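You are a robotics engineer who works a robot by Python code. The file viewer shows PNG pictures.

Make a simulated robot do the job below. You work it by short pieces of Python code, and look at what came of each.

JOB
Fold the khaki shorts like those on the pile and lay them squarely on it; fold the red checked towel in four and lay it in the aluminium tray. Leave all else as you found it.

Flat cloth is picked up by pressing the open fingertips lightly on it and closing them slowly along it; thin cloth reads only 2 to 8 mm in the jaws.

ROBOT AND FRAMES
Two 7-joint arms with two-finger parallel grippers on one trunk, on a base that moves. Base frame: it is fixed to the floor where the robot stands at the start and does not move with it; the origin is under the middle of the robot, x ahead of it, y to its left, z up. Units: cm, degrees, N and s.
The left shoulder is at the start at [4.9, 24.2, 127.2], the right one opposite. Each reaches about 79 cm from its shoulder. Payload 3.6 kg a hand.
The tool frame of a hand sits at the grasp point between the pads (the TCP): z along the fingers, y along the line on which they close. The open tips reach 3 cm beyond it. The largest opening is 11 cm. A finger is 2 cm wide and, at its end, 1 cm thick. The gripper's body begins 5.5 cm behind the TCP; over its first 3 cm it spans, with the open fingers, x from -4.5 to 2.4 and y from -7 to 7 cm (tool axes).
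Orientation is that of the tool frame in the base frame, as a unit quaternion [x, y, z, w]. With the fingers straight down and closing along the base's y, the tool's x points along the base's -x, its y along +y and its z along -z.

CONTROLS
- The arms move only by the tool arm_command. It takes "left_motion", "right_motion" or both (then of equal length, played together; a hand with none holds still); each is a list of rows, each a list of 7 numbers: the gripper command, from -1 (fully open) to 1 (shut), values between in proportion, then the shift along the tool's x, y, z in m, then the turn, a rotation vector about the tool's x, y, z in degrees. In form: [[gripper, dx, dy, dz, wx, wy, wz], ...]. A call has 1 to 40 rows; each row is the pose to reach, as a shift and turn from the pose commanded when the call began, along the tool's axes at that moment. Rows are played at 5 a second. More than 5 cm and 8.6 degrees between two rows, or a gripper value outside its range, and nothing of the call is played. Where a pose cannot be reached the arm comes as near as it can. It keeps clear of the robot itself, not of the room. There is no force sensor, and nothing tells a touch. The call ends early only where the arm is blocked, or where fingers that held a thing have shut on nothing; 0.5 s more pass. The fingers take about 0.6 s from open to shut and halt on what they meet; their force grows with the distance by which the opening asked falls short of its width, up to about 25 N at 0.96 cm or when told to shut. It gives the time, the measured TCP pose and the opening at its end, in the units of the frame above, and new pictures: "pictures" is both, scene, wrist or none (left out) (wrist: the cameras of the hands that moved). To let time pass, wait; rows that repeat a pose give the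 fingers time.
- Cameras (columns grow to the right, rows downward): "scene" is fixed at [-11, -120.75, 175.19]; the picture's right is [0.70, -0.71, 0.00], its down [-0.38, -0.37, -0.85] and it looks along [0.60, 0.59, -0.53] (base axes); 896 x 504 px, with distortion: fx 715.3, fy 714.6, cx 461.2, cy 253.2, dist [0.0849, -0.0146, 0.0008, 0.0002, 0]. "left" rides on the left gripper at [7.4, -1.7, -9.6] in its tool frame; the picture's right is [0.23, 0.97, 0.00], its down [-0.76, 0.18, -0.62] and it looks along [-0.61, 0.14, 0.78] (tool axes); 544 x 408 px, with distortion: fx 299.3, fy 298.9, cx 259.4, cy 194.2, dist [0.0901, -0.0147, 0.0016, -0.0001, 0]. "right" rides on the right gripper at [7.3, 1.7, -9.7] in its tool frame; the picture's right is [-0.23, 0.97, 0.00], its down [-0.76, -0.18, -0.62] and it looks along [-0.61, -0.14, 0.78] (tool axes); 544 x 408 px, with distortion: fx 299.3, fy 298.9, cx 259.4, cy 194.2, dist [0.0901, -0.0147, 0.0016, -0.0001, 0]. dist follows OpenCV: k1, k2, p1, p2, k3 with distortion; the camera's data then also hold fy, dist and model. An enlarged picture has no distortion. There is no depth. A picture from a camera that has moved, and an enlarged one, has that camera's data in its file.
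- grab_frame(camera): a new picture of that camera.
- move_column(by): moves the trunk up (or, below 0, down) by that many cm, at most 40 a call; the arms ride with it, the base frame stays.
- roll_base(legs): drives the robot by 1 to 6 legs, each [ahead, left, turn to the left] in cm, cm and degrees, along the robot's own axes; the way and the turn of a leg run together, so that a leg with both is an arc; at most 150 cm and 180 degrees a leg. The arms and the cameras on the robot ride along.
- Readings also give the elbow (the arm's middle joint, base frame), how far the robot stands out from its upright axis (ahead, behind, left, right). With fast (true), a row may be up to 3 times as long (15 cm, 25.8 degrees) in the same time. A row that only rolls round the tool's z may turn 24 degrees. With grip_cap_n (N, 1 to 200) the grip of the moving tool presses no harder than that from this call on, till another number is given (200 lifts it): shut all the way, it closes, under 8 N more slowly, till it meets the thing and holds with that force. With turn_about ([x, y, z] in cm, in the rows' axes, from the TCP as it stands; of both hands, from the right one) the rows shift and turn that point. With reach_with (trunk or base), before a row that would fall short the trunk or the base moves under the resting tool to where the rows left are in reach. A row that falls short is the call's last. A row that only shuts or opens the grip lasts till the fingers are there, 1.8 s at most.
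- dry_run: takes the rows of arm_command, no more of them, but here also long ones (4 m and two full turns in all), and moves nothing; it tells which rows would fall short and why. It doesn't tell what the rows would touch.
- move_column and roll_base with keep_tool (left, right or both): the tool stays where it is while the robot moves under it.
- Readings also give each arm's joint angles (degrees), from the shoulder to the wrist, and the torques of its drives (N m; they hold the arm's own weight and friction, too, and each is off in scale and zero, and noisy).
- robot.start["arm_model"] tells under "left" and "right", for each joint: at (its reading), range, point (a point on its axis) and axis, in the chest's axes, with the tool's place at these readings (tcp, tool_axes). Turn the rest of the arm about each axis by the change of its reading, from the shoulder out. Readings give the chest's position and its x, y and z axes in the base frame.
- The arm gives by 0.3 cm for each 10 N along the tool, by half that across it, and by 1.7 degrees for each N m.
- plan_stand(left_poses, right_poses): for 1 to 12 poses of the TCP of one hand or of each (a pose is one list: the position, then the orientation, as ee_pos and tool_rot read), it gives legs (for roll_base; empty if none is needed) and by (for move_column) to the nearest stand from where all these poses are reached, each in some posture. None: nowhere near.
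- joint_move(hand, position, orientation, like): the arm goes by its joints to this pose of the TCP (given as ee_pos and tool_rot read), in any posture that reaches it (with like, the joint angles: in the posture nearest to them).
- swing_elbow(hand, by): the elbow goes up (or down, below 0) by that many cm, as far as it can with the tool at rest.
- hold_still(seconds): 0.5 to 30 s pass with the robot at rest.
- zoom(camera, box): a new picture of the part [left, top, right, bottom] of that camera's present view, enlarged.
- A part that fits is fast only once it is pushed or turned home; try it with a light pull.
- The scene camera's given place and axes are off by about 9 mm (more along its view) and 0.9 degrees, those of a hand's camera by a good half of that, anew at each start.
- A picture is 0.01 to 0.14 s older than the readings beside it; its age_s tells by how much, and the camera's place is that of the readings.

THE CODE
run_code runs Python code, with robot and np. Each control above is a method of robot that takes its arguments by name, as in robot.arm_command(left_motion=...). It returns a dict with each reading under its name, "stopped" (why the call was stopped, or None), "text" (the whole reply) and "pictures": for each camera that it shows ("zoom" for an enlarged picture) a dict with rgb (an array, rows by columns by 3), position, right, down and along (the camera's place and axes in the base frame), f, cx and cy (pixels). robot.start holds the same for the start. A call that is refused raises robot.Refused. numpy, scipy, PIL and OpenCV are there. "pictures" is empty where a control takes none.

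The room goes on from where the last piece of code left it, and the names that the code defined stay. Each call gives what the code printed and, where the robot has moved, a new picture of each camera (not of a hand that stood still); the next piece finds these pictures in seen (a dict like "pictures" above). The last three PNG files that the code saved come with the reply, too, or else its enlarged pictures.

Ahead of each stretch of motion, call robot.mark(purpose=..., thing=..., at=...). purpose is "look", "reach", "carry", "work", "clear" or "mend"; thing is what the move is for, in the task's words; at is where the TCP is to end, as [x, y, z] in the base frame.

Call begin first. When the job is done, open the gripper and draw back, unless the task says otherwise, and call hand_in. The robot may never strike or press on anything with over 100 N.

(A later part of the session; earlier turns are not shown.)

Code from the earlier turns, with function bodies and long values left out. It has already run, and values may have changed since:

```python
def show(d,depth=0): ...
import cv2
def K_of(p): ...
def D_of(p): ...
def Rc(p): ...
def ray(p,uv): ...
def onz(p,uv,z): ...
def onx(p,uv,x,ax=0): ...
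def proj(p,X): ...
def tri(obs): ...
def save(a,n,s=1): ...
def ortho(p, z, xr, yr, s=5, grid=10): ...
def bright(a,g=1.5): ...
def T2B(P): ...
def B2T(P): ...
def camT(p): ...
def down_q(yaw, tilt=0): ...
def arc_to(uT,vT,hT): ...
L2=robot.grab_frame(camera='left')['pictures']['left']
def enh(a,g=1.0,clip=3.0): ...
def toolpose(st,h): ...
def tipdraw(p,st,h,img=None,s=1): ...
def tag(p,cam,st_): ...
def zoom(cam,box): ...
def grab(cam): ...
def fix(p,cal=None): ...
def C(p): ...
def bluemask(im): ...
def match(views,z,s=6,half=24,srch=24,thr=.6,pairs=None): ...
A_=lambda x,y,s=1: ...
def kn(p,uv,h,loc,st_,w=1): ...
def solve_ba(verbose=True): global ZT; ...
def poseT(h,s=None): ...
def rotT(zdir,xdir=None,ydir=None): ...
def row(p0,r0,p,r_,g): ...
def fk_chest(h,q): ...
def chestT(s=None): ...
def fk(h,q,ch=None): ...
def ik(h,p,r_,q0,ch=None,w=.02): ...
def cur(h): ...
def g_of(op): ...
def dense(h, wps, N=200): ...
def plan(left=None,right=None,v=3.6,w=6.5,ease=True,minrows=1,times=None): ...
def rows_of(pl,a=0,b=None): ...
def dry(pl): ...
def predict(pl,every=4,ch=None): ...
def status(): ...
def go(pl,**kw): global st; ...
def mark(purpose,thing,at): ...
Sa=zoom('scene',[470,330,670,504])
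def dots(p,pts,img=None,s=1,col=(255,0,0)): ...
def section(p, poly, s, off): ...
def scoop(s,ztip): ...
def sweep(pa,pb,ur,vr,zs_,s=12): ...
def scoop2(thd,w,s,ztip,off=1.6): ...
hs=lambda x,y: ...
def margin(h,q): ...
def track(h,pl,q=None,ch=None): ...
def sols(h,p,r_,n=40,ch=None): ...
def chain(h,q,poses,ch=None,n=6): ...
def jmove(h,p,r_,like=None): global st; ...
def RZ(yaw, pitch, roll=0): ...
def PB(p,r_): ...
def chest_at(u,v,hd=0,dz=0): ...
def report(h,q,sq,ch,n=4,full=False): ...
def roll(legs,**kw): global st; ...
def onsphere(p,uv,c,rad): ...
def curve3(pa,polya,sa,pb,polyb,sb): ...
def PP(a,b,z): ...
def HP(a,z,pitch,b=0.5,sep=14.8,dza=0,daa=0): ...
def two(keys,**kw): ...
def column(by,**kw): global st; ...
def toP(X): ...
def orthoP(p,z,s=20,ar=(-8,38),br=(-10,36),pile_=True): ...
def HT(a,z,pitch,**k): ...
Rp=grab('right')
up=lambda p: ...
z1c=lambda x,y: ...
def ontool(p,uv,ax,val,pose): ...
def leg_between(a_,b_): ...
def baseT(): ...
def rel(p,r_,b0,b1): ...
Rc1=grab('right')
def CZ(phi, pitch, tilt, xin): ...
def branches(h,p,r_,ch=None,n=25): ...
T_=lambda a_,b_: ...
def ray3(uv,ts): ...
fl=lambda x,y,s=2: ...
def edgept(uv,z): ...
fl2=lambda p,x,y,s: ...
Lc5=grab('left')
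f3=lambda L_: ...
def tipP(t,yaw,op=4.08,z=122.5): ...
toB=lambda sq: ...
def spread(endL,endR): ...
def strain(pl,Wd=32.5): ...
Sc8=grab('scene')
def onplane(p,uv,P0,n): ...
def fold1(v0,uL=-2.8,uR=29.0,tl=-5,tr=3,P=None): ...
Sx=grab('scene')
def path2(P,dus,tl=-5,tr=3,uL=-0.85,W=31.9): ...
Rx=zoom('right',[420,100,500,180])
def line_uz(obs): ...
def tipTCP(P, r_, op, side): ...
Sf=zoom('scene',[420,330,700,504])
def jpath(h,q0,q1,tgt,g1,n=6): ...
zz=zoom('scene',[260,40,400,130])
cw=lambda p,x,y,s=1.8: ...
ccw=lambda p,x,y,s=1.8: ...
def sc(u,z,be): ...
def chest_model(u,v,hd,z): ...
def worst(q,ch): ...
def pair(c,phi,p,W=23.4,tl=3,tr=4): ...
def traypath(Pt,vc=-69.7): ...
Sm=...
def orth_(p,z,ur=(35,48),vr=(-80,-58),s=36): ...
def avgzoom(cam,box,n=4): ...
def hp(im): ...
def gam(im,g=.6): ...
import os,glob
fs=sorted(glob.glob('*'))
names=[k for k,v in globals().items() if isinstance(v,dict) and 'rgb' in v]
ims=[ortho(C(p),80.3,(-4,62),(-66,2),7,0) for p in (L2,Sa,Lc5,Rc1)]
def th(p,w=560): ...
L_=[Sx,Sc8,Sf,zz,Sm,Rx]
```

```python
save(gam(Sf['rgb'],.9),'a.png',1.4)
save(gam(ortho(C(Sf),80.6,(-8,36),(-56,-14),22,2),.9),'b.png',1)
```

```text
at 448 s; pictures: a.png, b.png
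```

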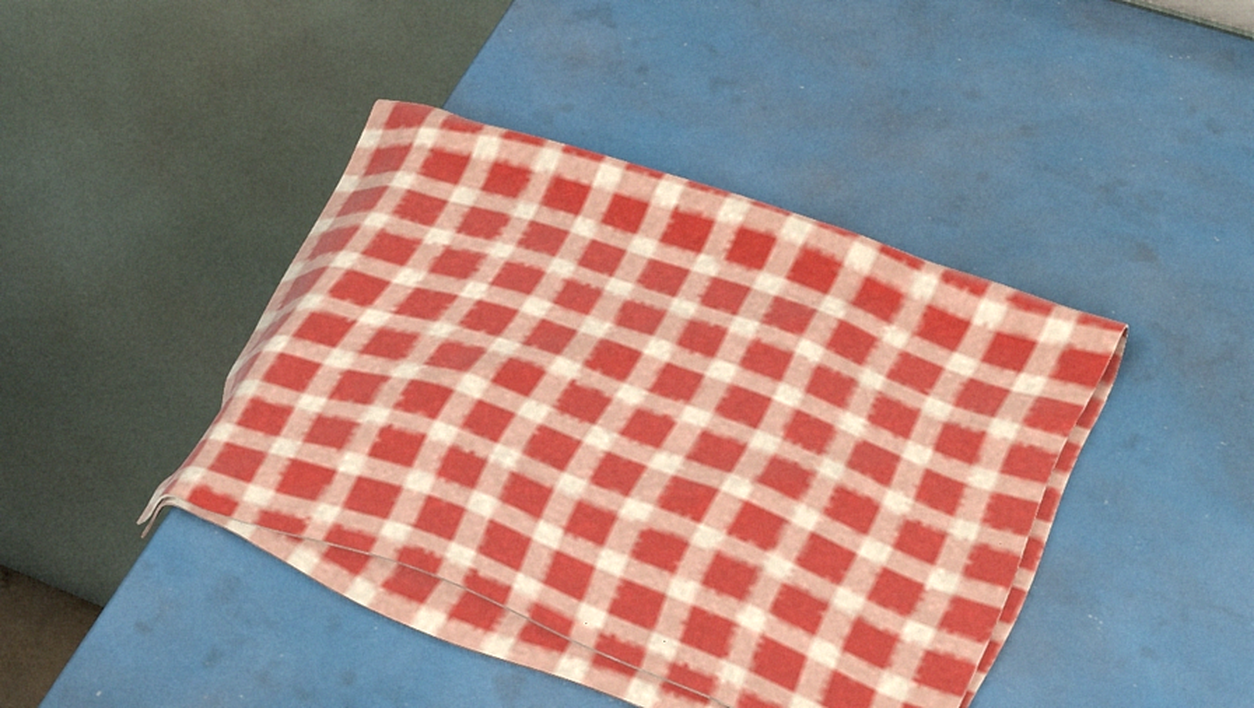

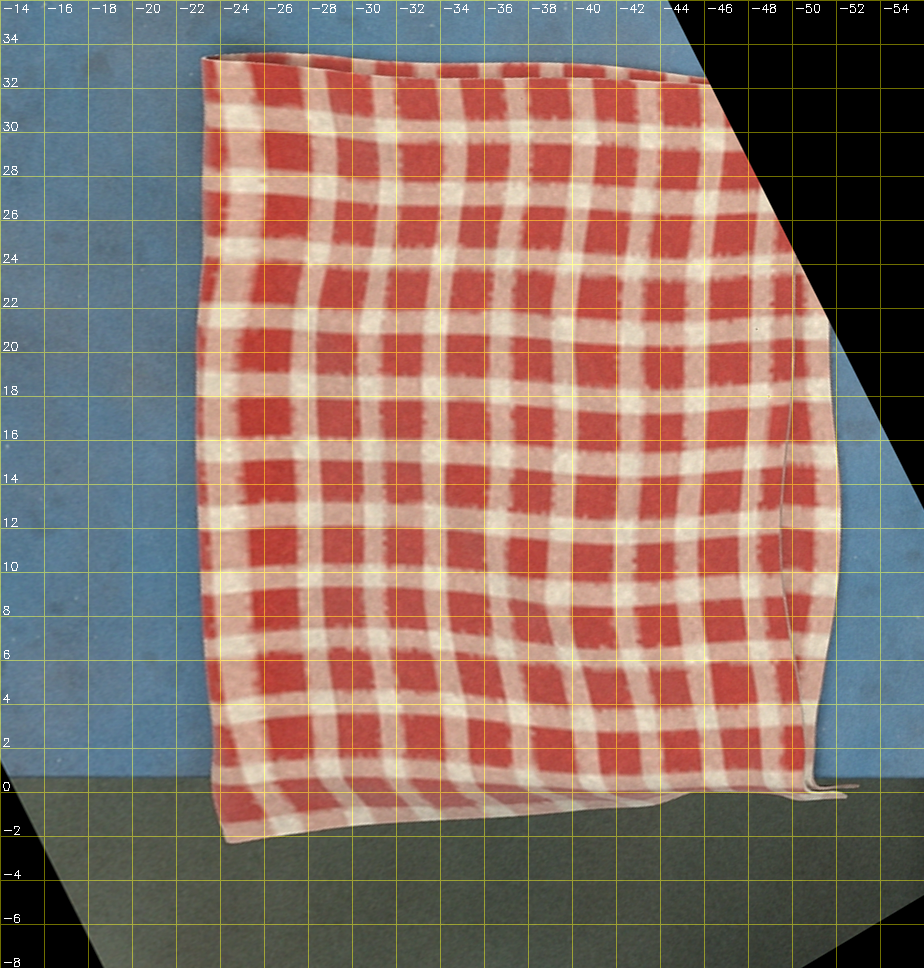

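```python
Lw,Rw=traypath([(43.2,84.6,64),(42.1,82.4,65)],vc=-69.0)
mark('work','red checked towel',Rw[-1][0])
pl=plan(left=Lw,right=Rw,v=1.6,w=4.5)
if dry(pl): go(pl)
status()
pL=grab('left'); pR=grab('right')
save(gam(pL['rgb'],.9),'l.png',1.6); save(gam(pR['rgb'],.9),'r.png',1.6)
a=ortho(C(pL),81.0,(34,61),(-69,-50),22,2); b=ortho(C(pR),81.0,(34,61),(-88,-69),22,2)
save(np.concatenate([a,b],axis=1),'o.png',1.1)
```

```text
6 rows: every row is in reach
left p [ 40.8  -57.32  85.18] z [ 0.42 -0.05 -0.9 ] x [ 0.02  1.   -0.04] open 0.29 elbow [ 10. -39. 104.] q [ 74.  15. -70.  61.  70. -81. -22.] dev [-0.03 -0.02  0.06]
right p [ 40.84 -80.67  85.2 ] z [ 0.43  0.07 -0.9 ] x [ 0.03 -1.   -0.06] open 0.29 elbow [ 10. -99. 106.] q [ 79.  17. -80.  61.  77. -74. -24.] dev [0.01 0.03 0.08]
base [-26.71 -68.24] hd -0.2 chest [-20.83 -68.01 116.75] bow 9.5 [-28.0, 48.3] [71.0, 31.0, 37.0, 38.0] t 449.5
at 449 s; pictures: scene, right, left, l.png, r.png, o.png
```

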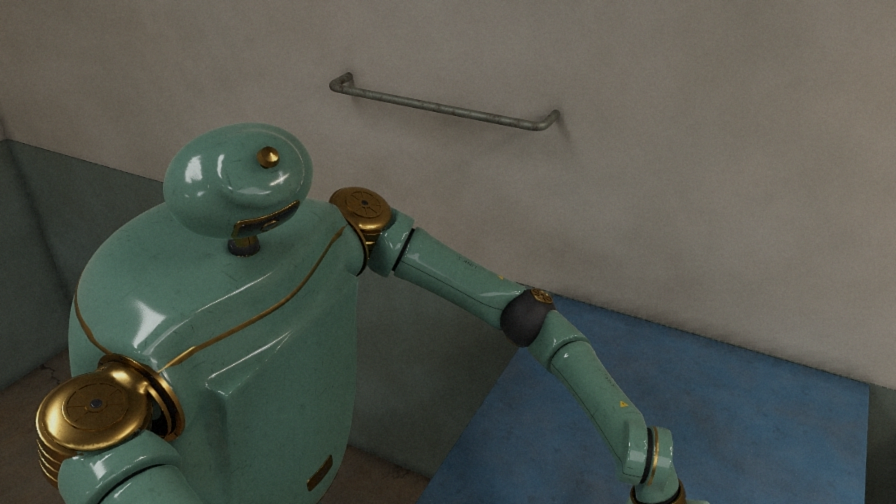

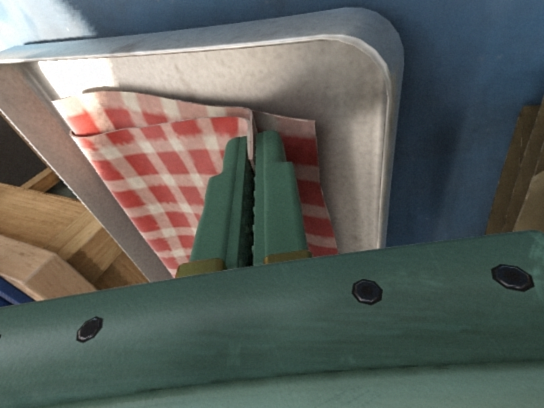

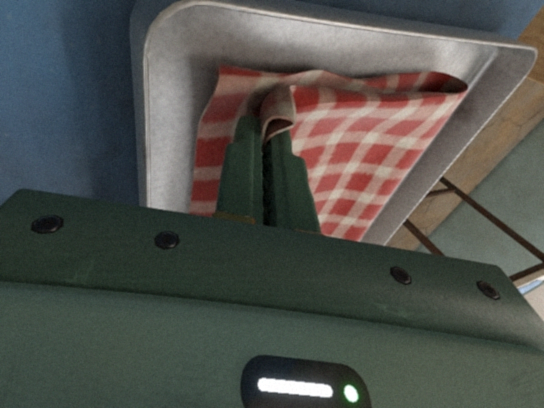

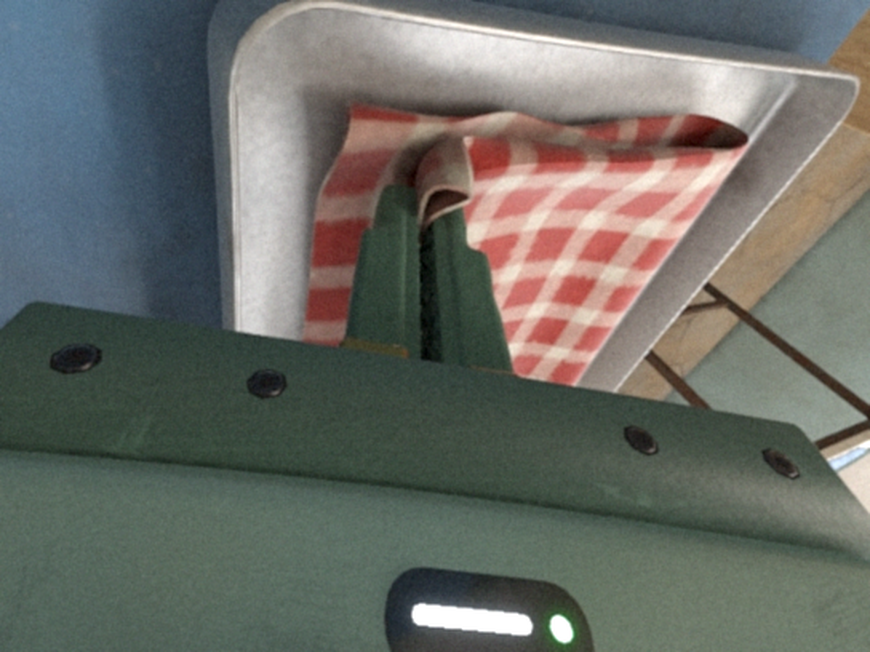

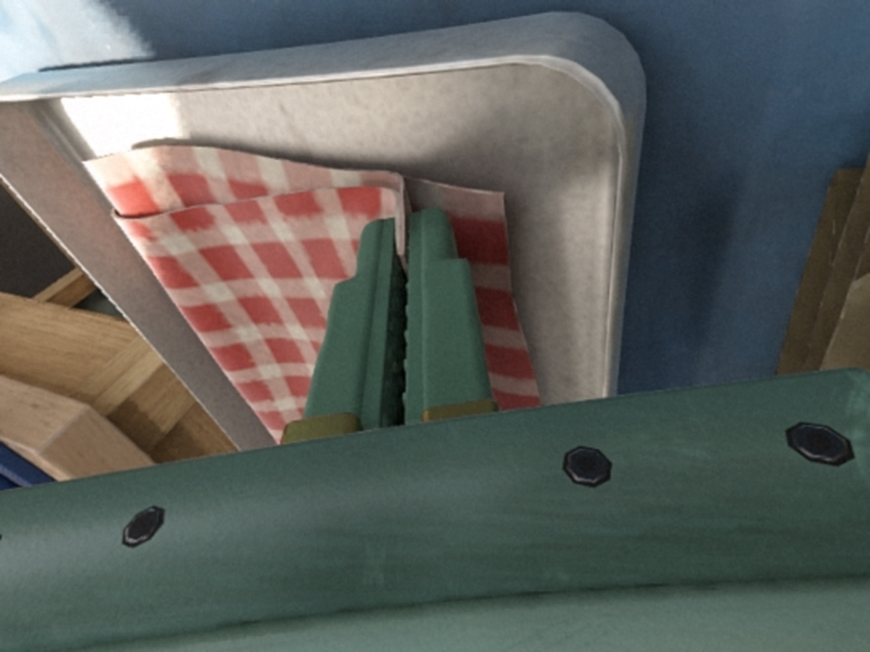

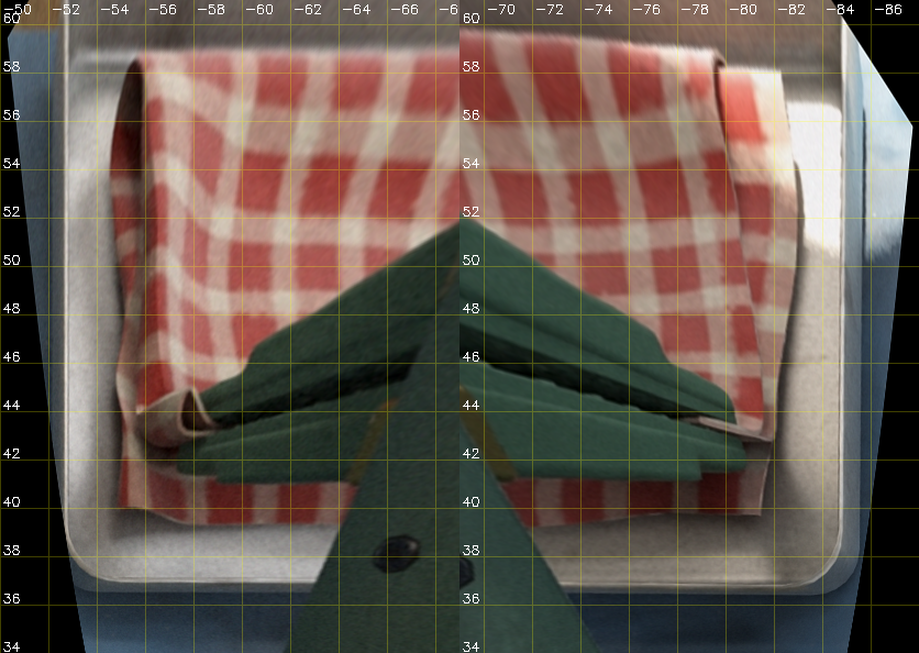

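```python
Lw,Rw=traypath([(41.7,82.15,65)],vc=-69.0)
W={}
for h,w_,sy in (('left',Lw[0],1),('right',Rw[0],-1)):
    p0,r0,_=w_
    up=r0.apply([0,sy,0]); print(h,'upper dir',up.round(2))
    g=g_of(2.4)
    W[h]=[(p0,r0,1),(p0+up*1.0,r0,g),(p0+up*1.0,r0,g),(p0+up*1.0+r0.apply([0,0,-4.5]),r0,g)]
pl1=plan(left=W['left'][:3],right=W['right'][:3],times=[2,3,2],ease=False)
mark('clear','red checked towel',W['right'][-1][0])
if dry(pl1): go(pl1)
status()
pL=grab('left'); pR=grab('right')
save(gam(pL['rgb'],.9),'l.png',1.6); save(gam(pR['rgb'],.9),'r.png',1.6)
```

```text
left upper dir [0.91 0.   0.42]
right upper dir [0.91 0.   0.42]
7 rows: every row is in reach
left p [ 41.31 -57.3   85.29] z [ 0.42 -0.05 -0.9 ] x [ 0.02  1.   -0.04] open 2.35 elbow [ 10. -39. 104.] q [ 75.  14. -70.  59.  70. -81. -23.] dev [-0.03 -0.   -0.  ]
right p [ 41.36 -80.68  85.26] z [ 0.42  0.07 -0.9 ] x [ 0.03 -1.   -0.06] open 2.35 elbow [ 10. -99. 107.] q [ 80.  17. -82.  59.  78. -73. -25.] dev [ 0.02  0.02 -0.03]
base [-26.71 -68.24] hd -0.2 chest [-20.81 -68.01 116.71] bow 9.6 [-28.0, 48.3] [72.0, 31.0, 37.0, 38.0] t 451.0
at 451 s; pictures: scene, right, left, l.png, r.png
```

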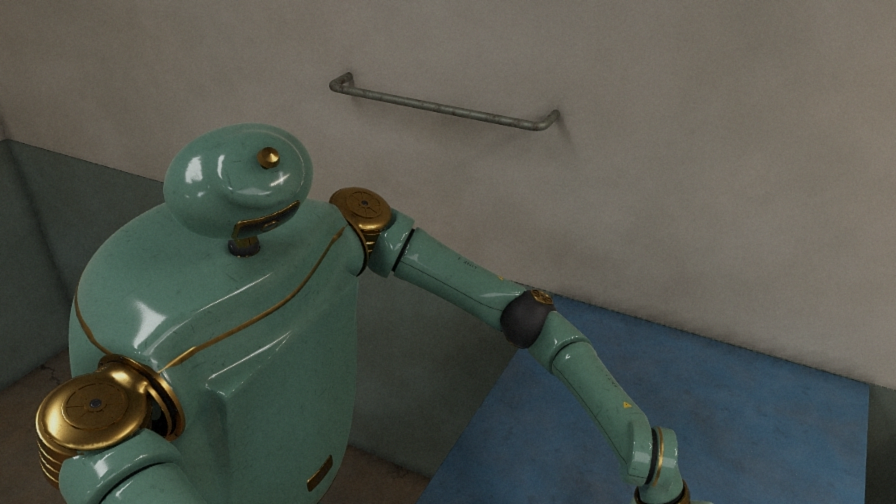

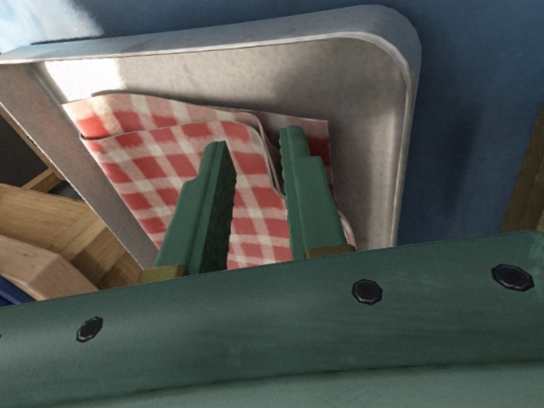

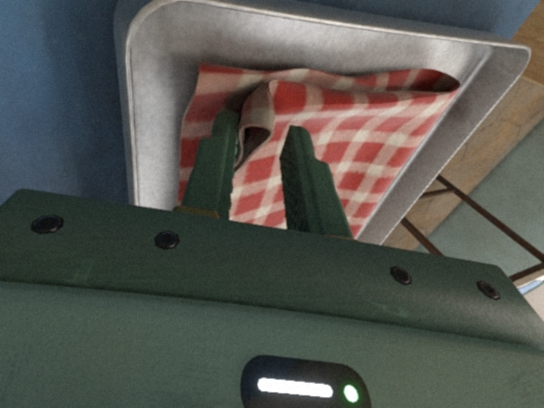

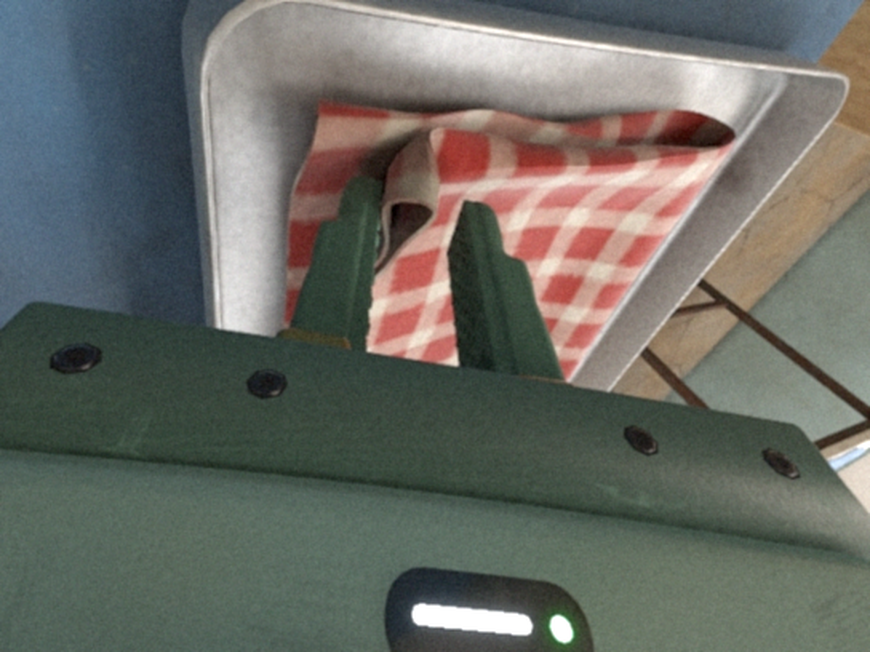

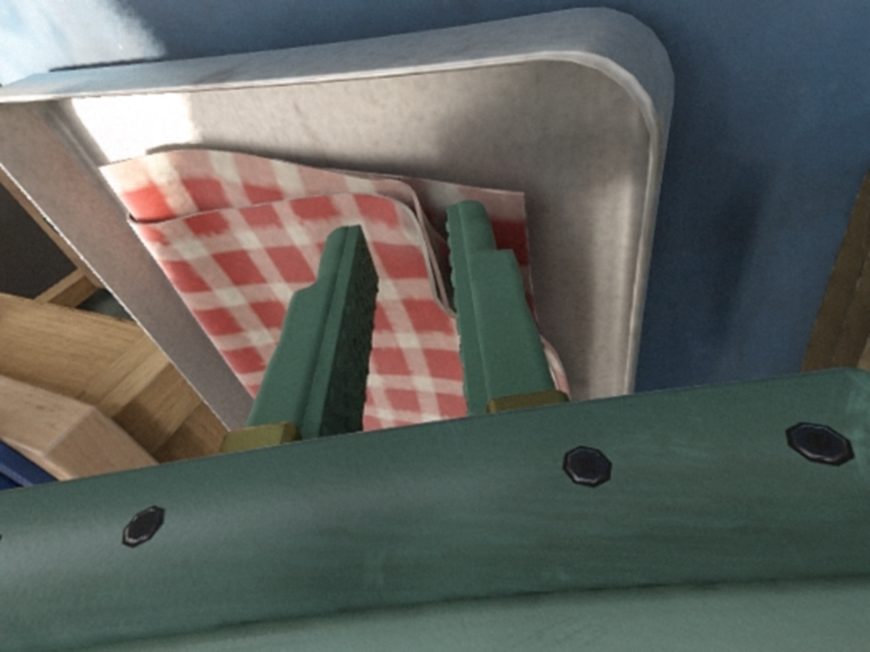

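```python
W2={}
for h in ('left','right'):
    p0,r0,g=W[h][1]
    W2[h]=[(p0+r0.apply([0,0,-1.6])+[-.6,0,0],r0,g),(p0+r0.apply([0,0,-5])+[-.8,0,0],r0,g)]
pl=plan(left=W2['left'],right=W2['right'],v=1.4)
mark('clear','red checked towel',W2['right'][-1][0])
if dry(pl): go(pl)
status()
pL=grab('left'); pR=grab('right')
save(gam(pL['rgb'],.9),'l.png',1.6); save(gam(pR['rgb'],.9),'r.png',1.6)
```

```text
6 rows: every row is in reach
left p [ 38.43 -57.05  89.84] z [ 0.43 -0.05 -0.9 ] x [ 0.02  1.   -0.04] open 2.35 elbow [ 10. -36. 105.] q [ 76.  20. -69.  74.  75. -92. -13.] dev [ 0.   -0.01  0.02]
right p [ 38.47 -81.05  89.79] z [ 0.43  0.07 -0.9 ] x [ 0.03 -1.   -0.06] open 2.35 elbow [  10. -102.  109.] q [ 83.  24. -81.  75.  81. -82. -14.] dev [ 0.04 -0.   -0.02]
base [-26.71 -68.24] hd -0.2 chest [-20.82 -68.02 116.71] bow 9.6 [-28.0, 48.3] [69.0, 31.0, 40.0, 41.0] t 452.5
at 453 s; pictures: scene, right, left, l.png, r.png
```

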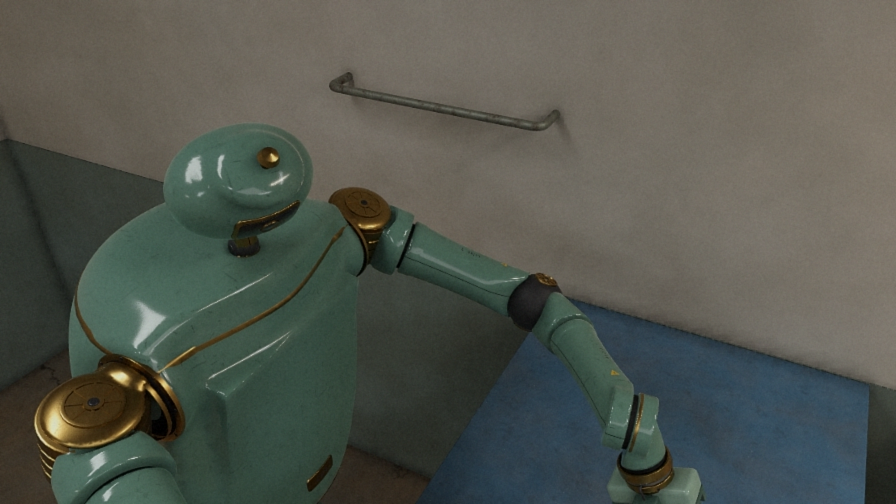

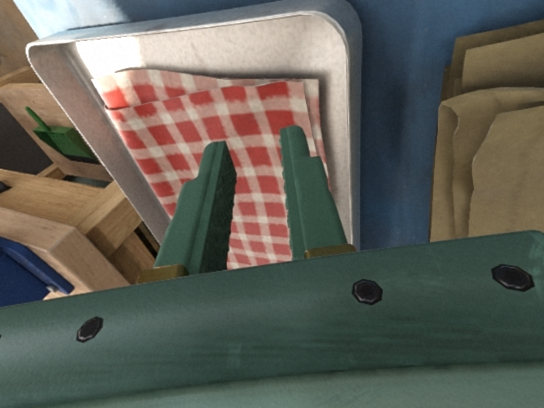

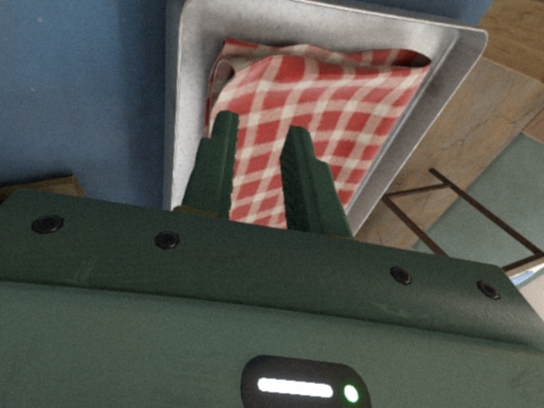

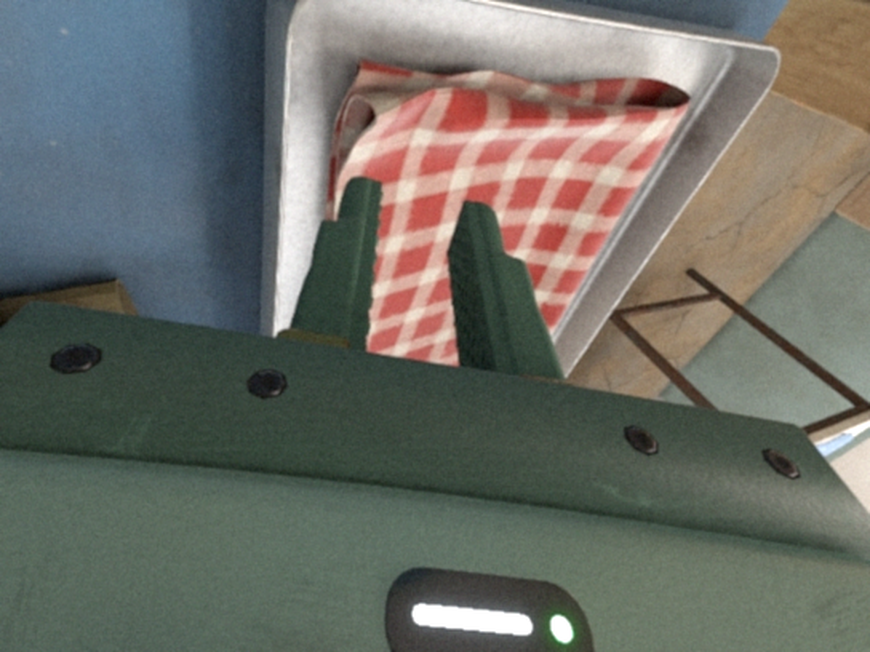

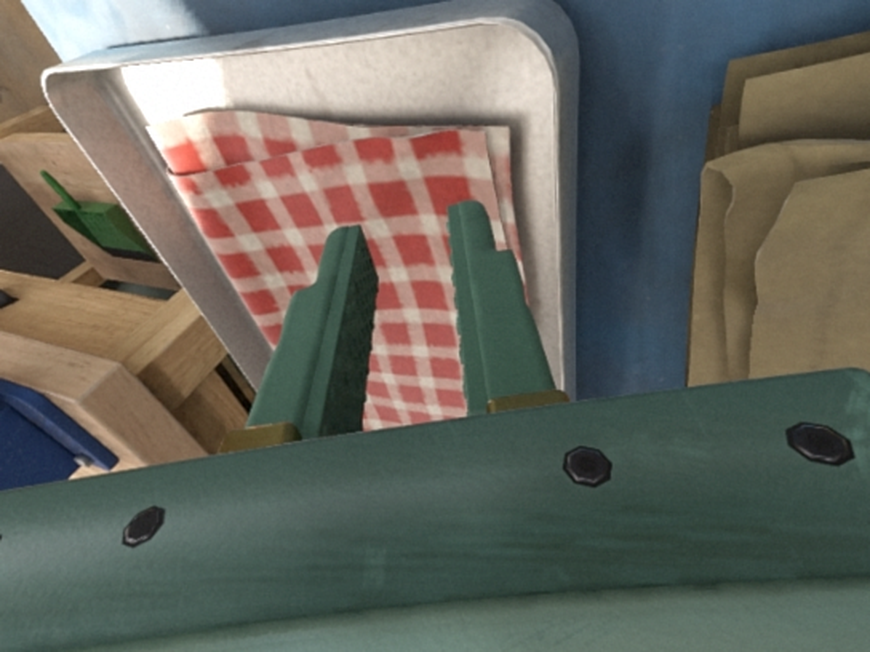

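```python
lw=[(np.array([36.5,-55,98]),CZ(0,67,3,-1),g_of(5)),(np.array([28,-47,112]),CZ(0,72,3,-1),-1)]
rw=[(np.array([36.5,-83.5,98]),CZ(0,67,-4,1),g_of(5)),(np.array([28,-94,112]),CZ(0,72,-4,1),-1)]
pl=plan(left=lw,right=rw,v=3.2)
predict(pl,every=5)
mark('clear','red checked towel',rw[-1][0])
if dry(pl): go(pl)
status()
pL=grab('left'); pR=grab('right')
save(gam(pL['rgb'],.9),'l.png',1.6); save(gam(pR['rgb'],.9),'r.png',1.6)
```

```text
left 0 [ 77.  21. -68.  75.  77. -94. -12.] elbow [ 10. -36. 106.] err 0.0 0.0
left 5 [  90.   31.  -66.   89.  103. -114.   -0.] elbow [  9. -31. 113.] err 0.0 0.0
left 10 [ 102.   43.  -68.  100.  126. -125.    8.] elbow [  6. -25. 119.] err 0.0 0.0
right 0 [ 84.  24. -81.  76.  83. -84. -14.] elbow [  10. -103.  109.] err 0.0 0.0
right 5 [  98.   36.  -78.   89.  105. -101.   -8.] elbow [   8. -108.  116.] err 0.0 0.0
right 10 [ 109.   50.  -78.   99.  126. -114.   -5.] elbow [   3. -114.  121.] err 0.0 0.0
11 rows: every row is in reach
left p [ 27.9  -47.02 112.06] z [ 0.31 -0.05 -0.95] x [ 0.02  1.   -0.05] open 10.99 elbow [  6. -25. 119.] q [ 103.   43.  -68.  100.  126. -125.    9.] dev [-0.1  -0.02  0.06]
right p [ 27.94 -94.   112.06] z [ 0.31  0.07 -0.95] x [ 0.02 -1.   -0.07] open 10.99 elbow [   3. -114.  120.] q [ 108.   50.  -76.   99.  126. -115.   -4.] dev [-0.06  0.    0.06]
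base [-26.71 -68.24] hd -0.2 chest [-20.85 -68.02 116.66] bow 9.6 [-28.0, 48.3] [62.0, 31.0, 51.0, 53.0] t 455.1
at 455 s; pictures: scene, right, left, l.png, r.png
```

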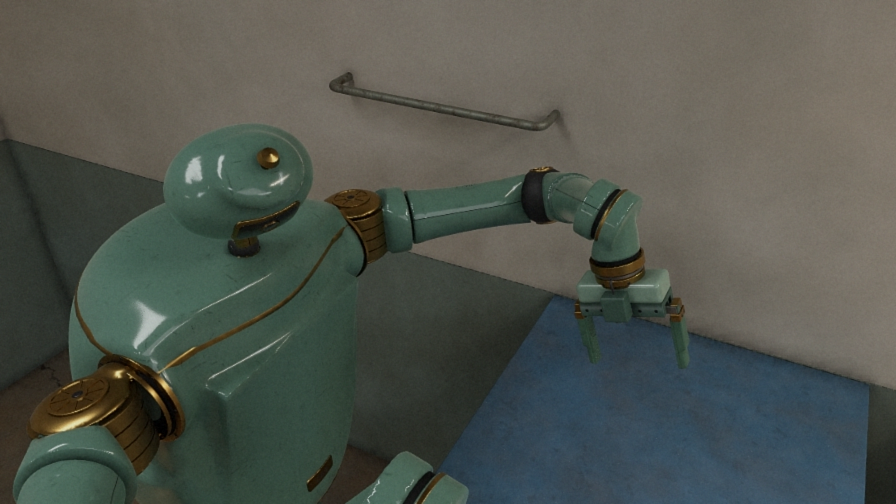

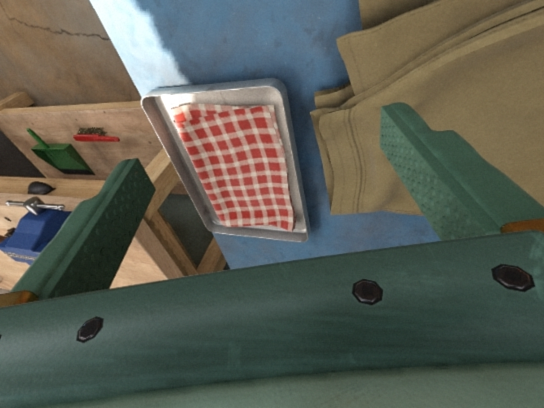

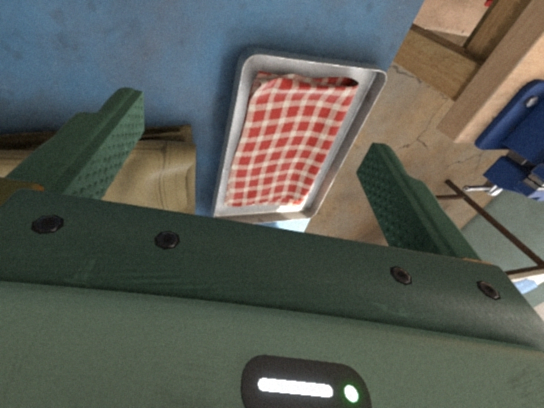

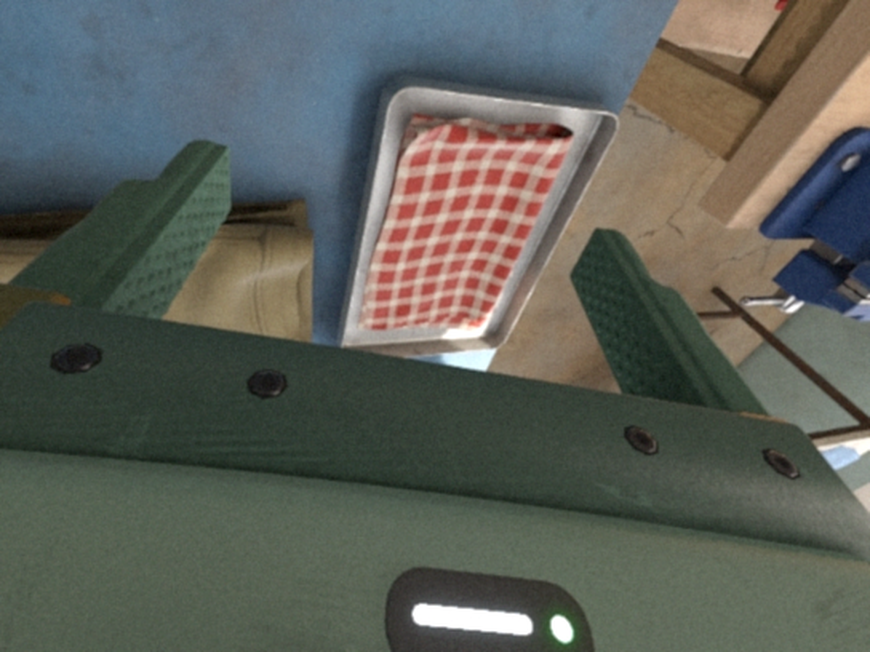

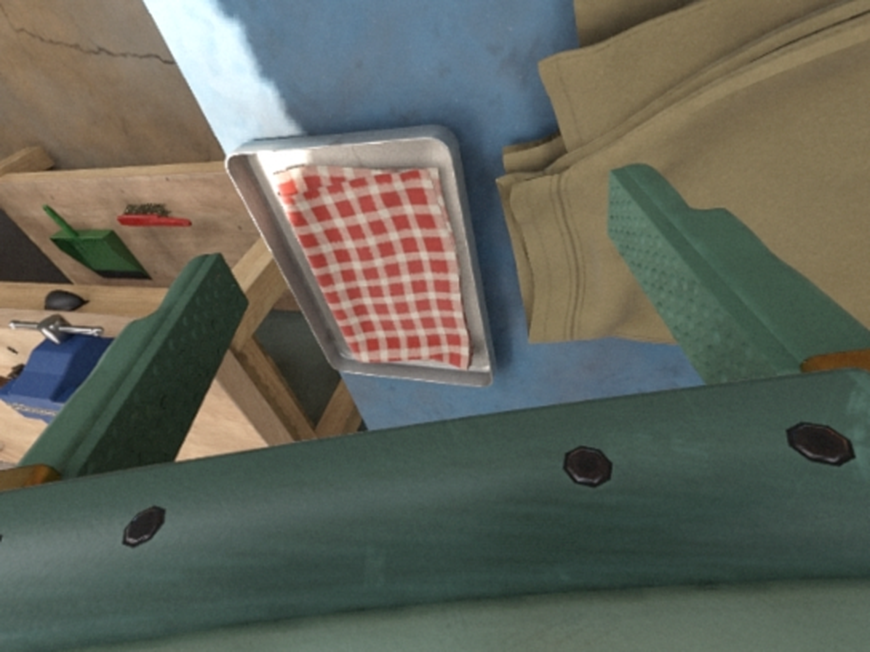

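```python
zr=zoom('right',[120,60,360,260]); zl=zoom('left',[170,40,410,240])
a=ortho(C(zr),81.6,(33,63),(-90,-48),14,2); b=ortho(C(zl),81.6,(33,63),(-90,-48),14,2)
save(np.concatenate([gam(a,.9),gam(b,.9)],1),'o.png',1)
ims=[gam(ortho(C(p),86,(-2,40),(-104,-58),12,4),.8) for p in (Rp,pR,pL)]
save(np.concatenate(ims,1),'o2.png',.85)
save(gam(zr['rgb'],.9),'zr.png',1.6)
```

```text
at 455 s; pictures: o.png, o2.png, zr.png
```

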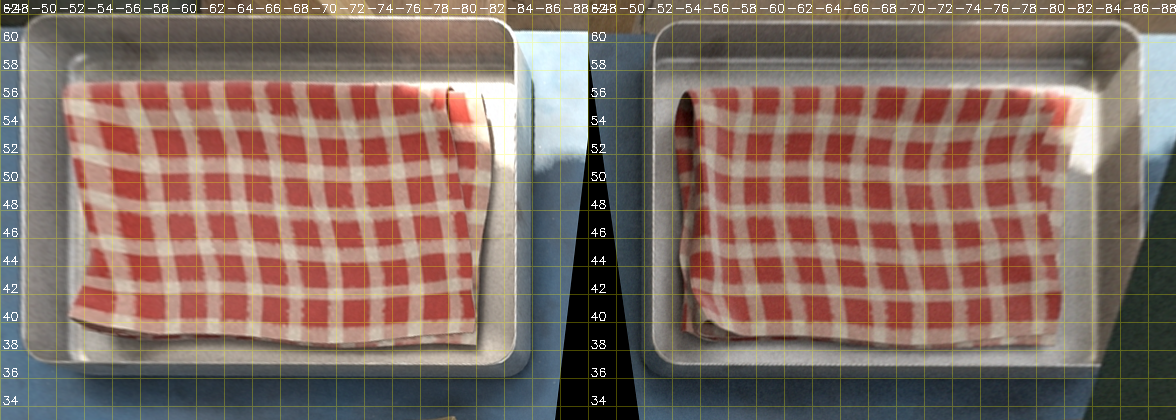

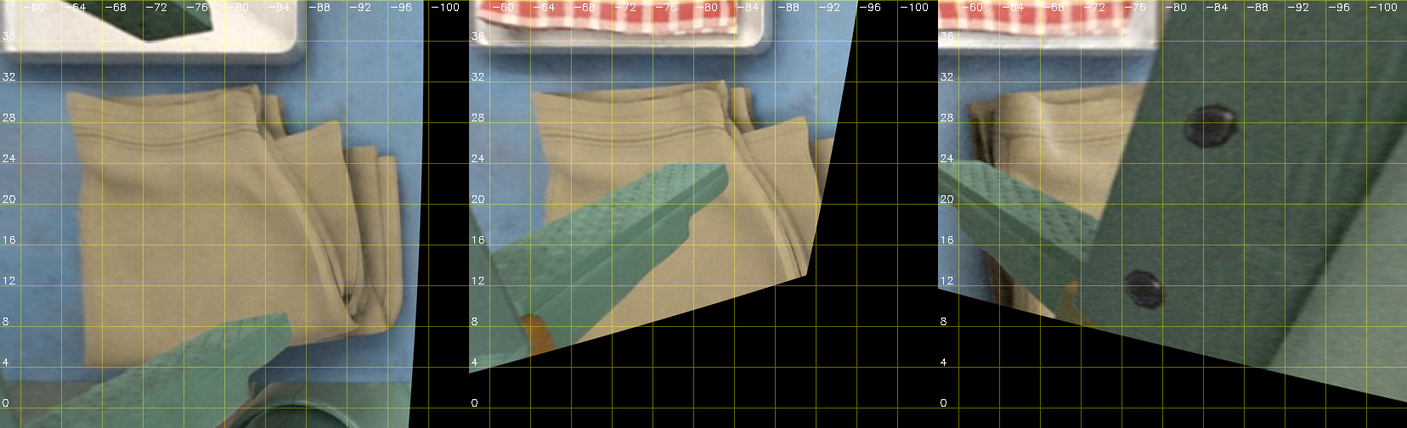

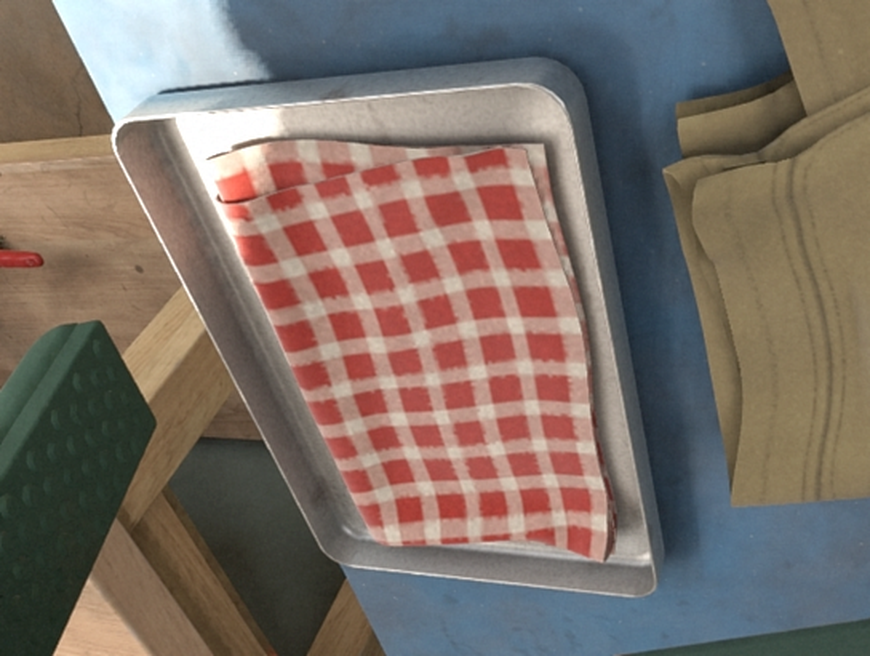

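Request:
hand_in()

```text
Handed in.
```

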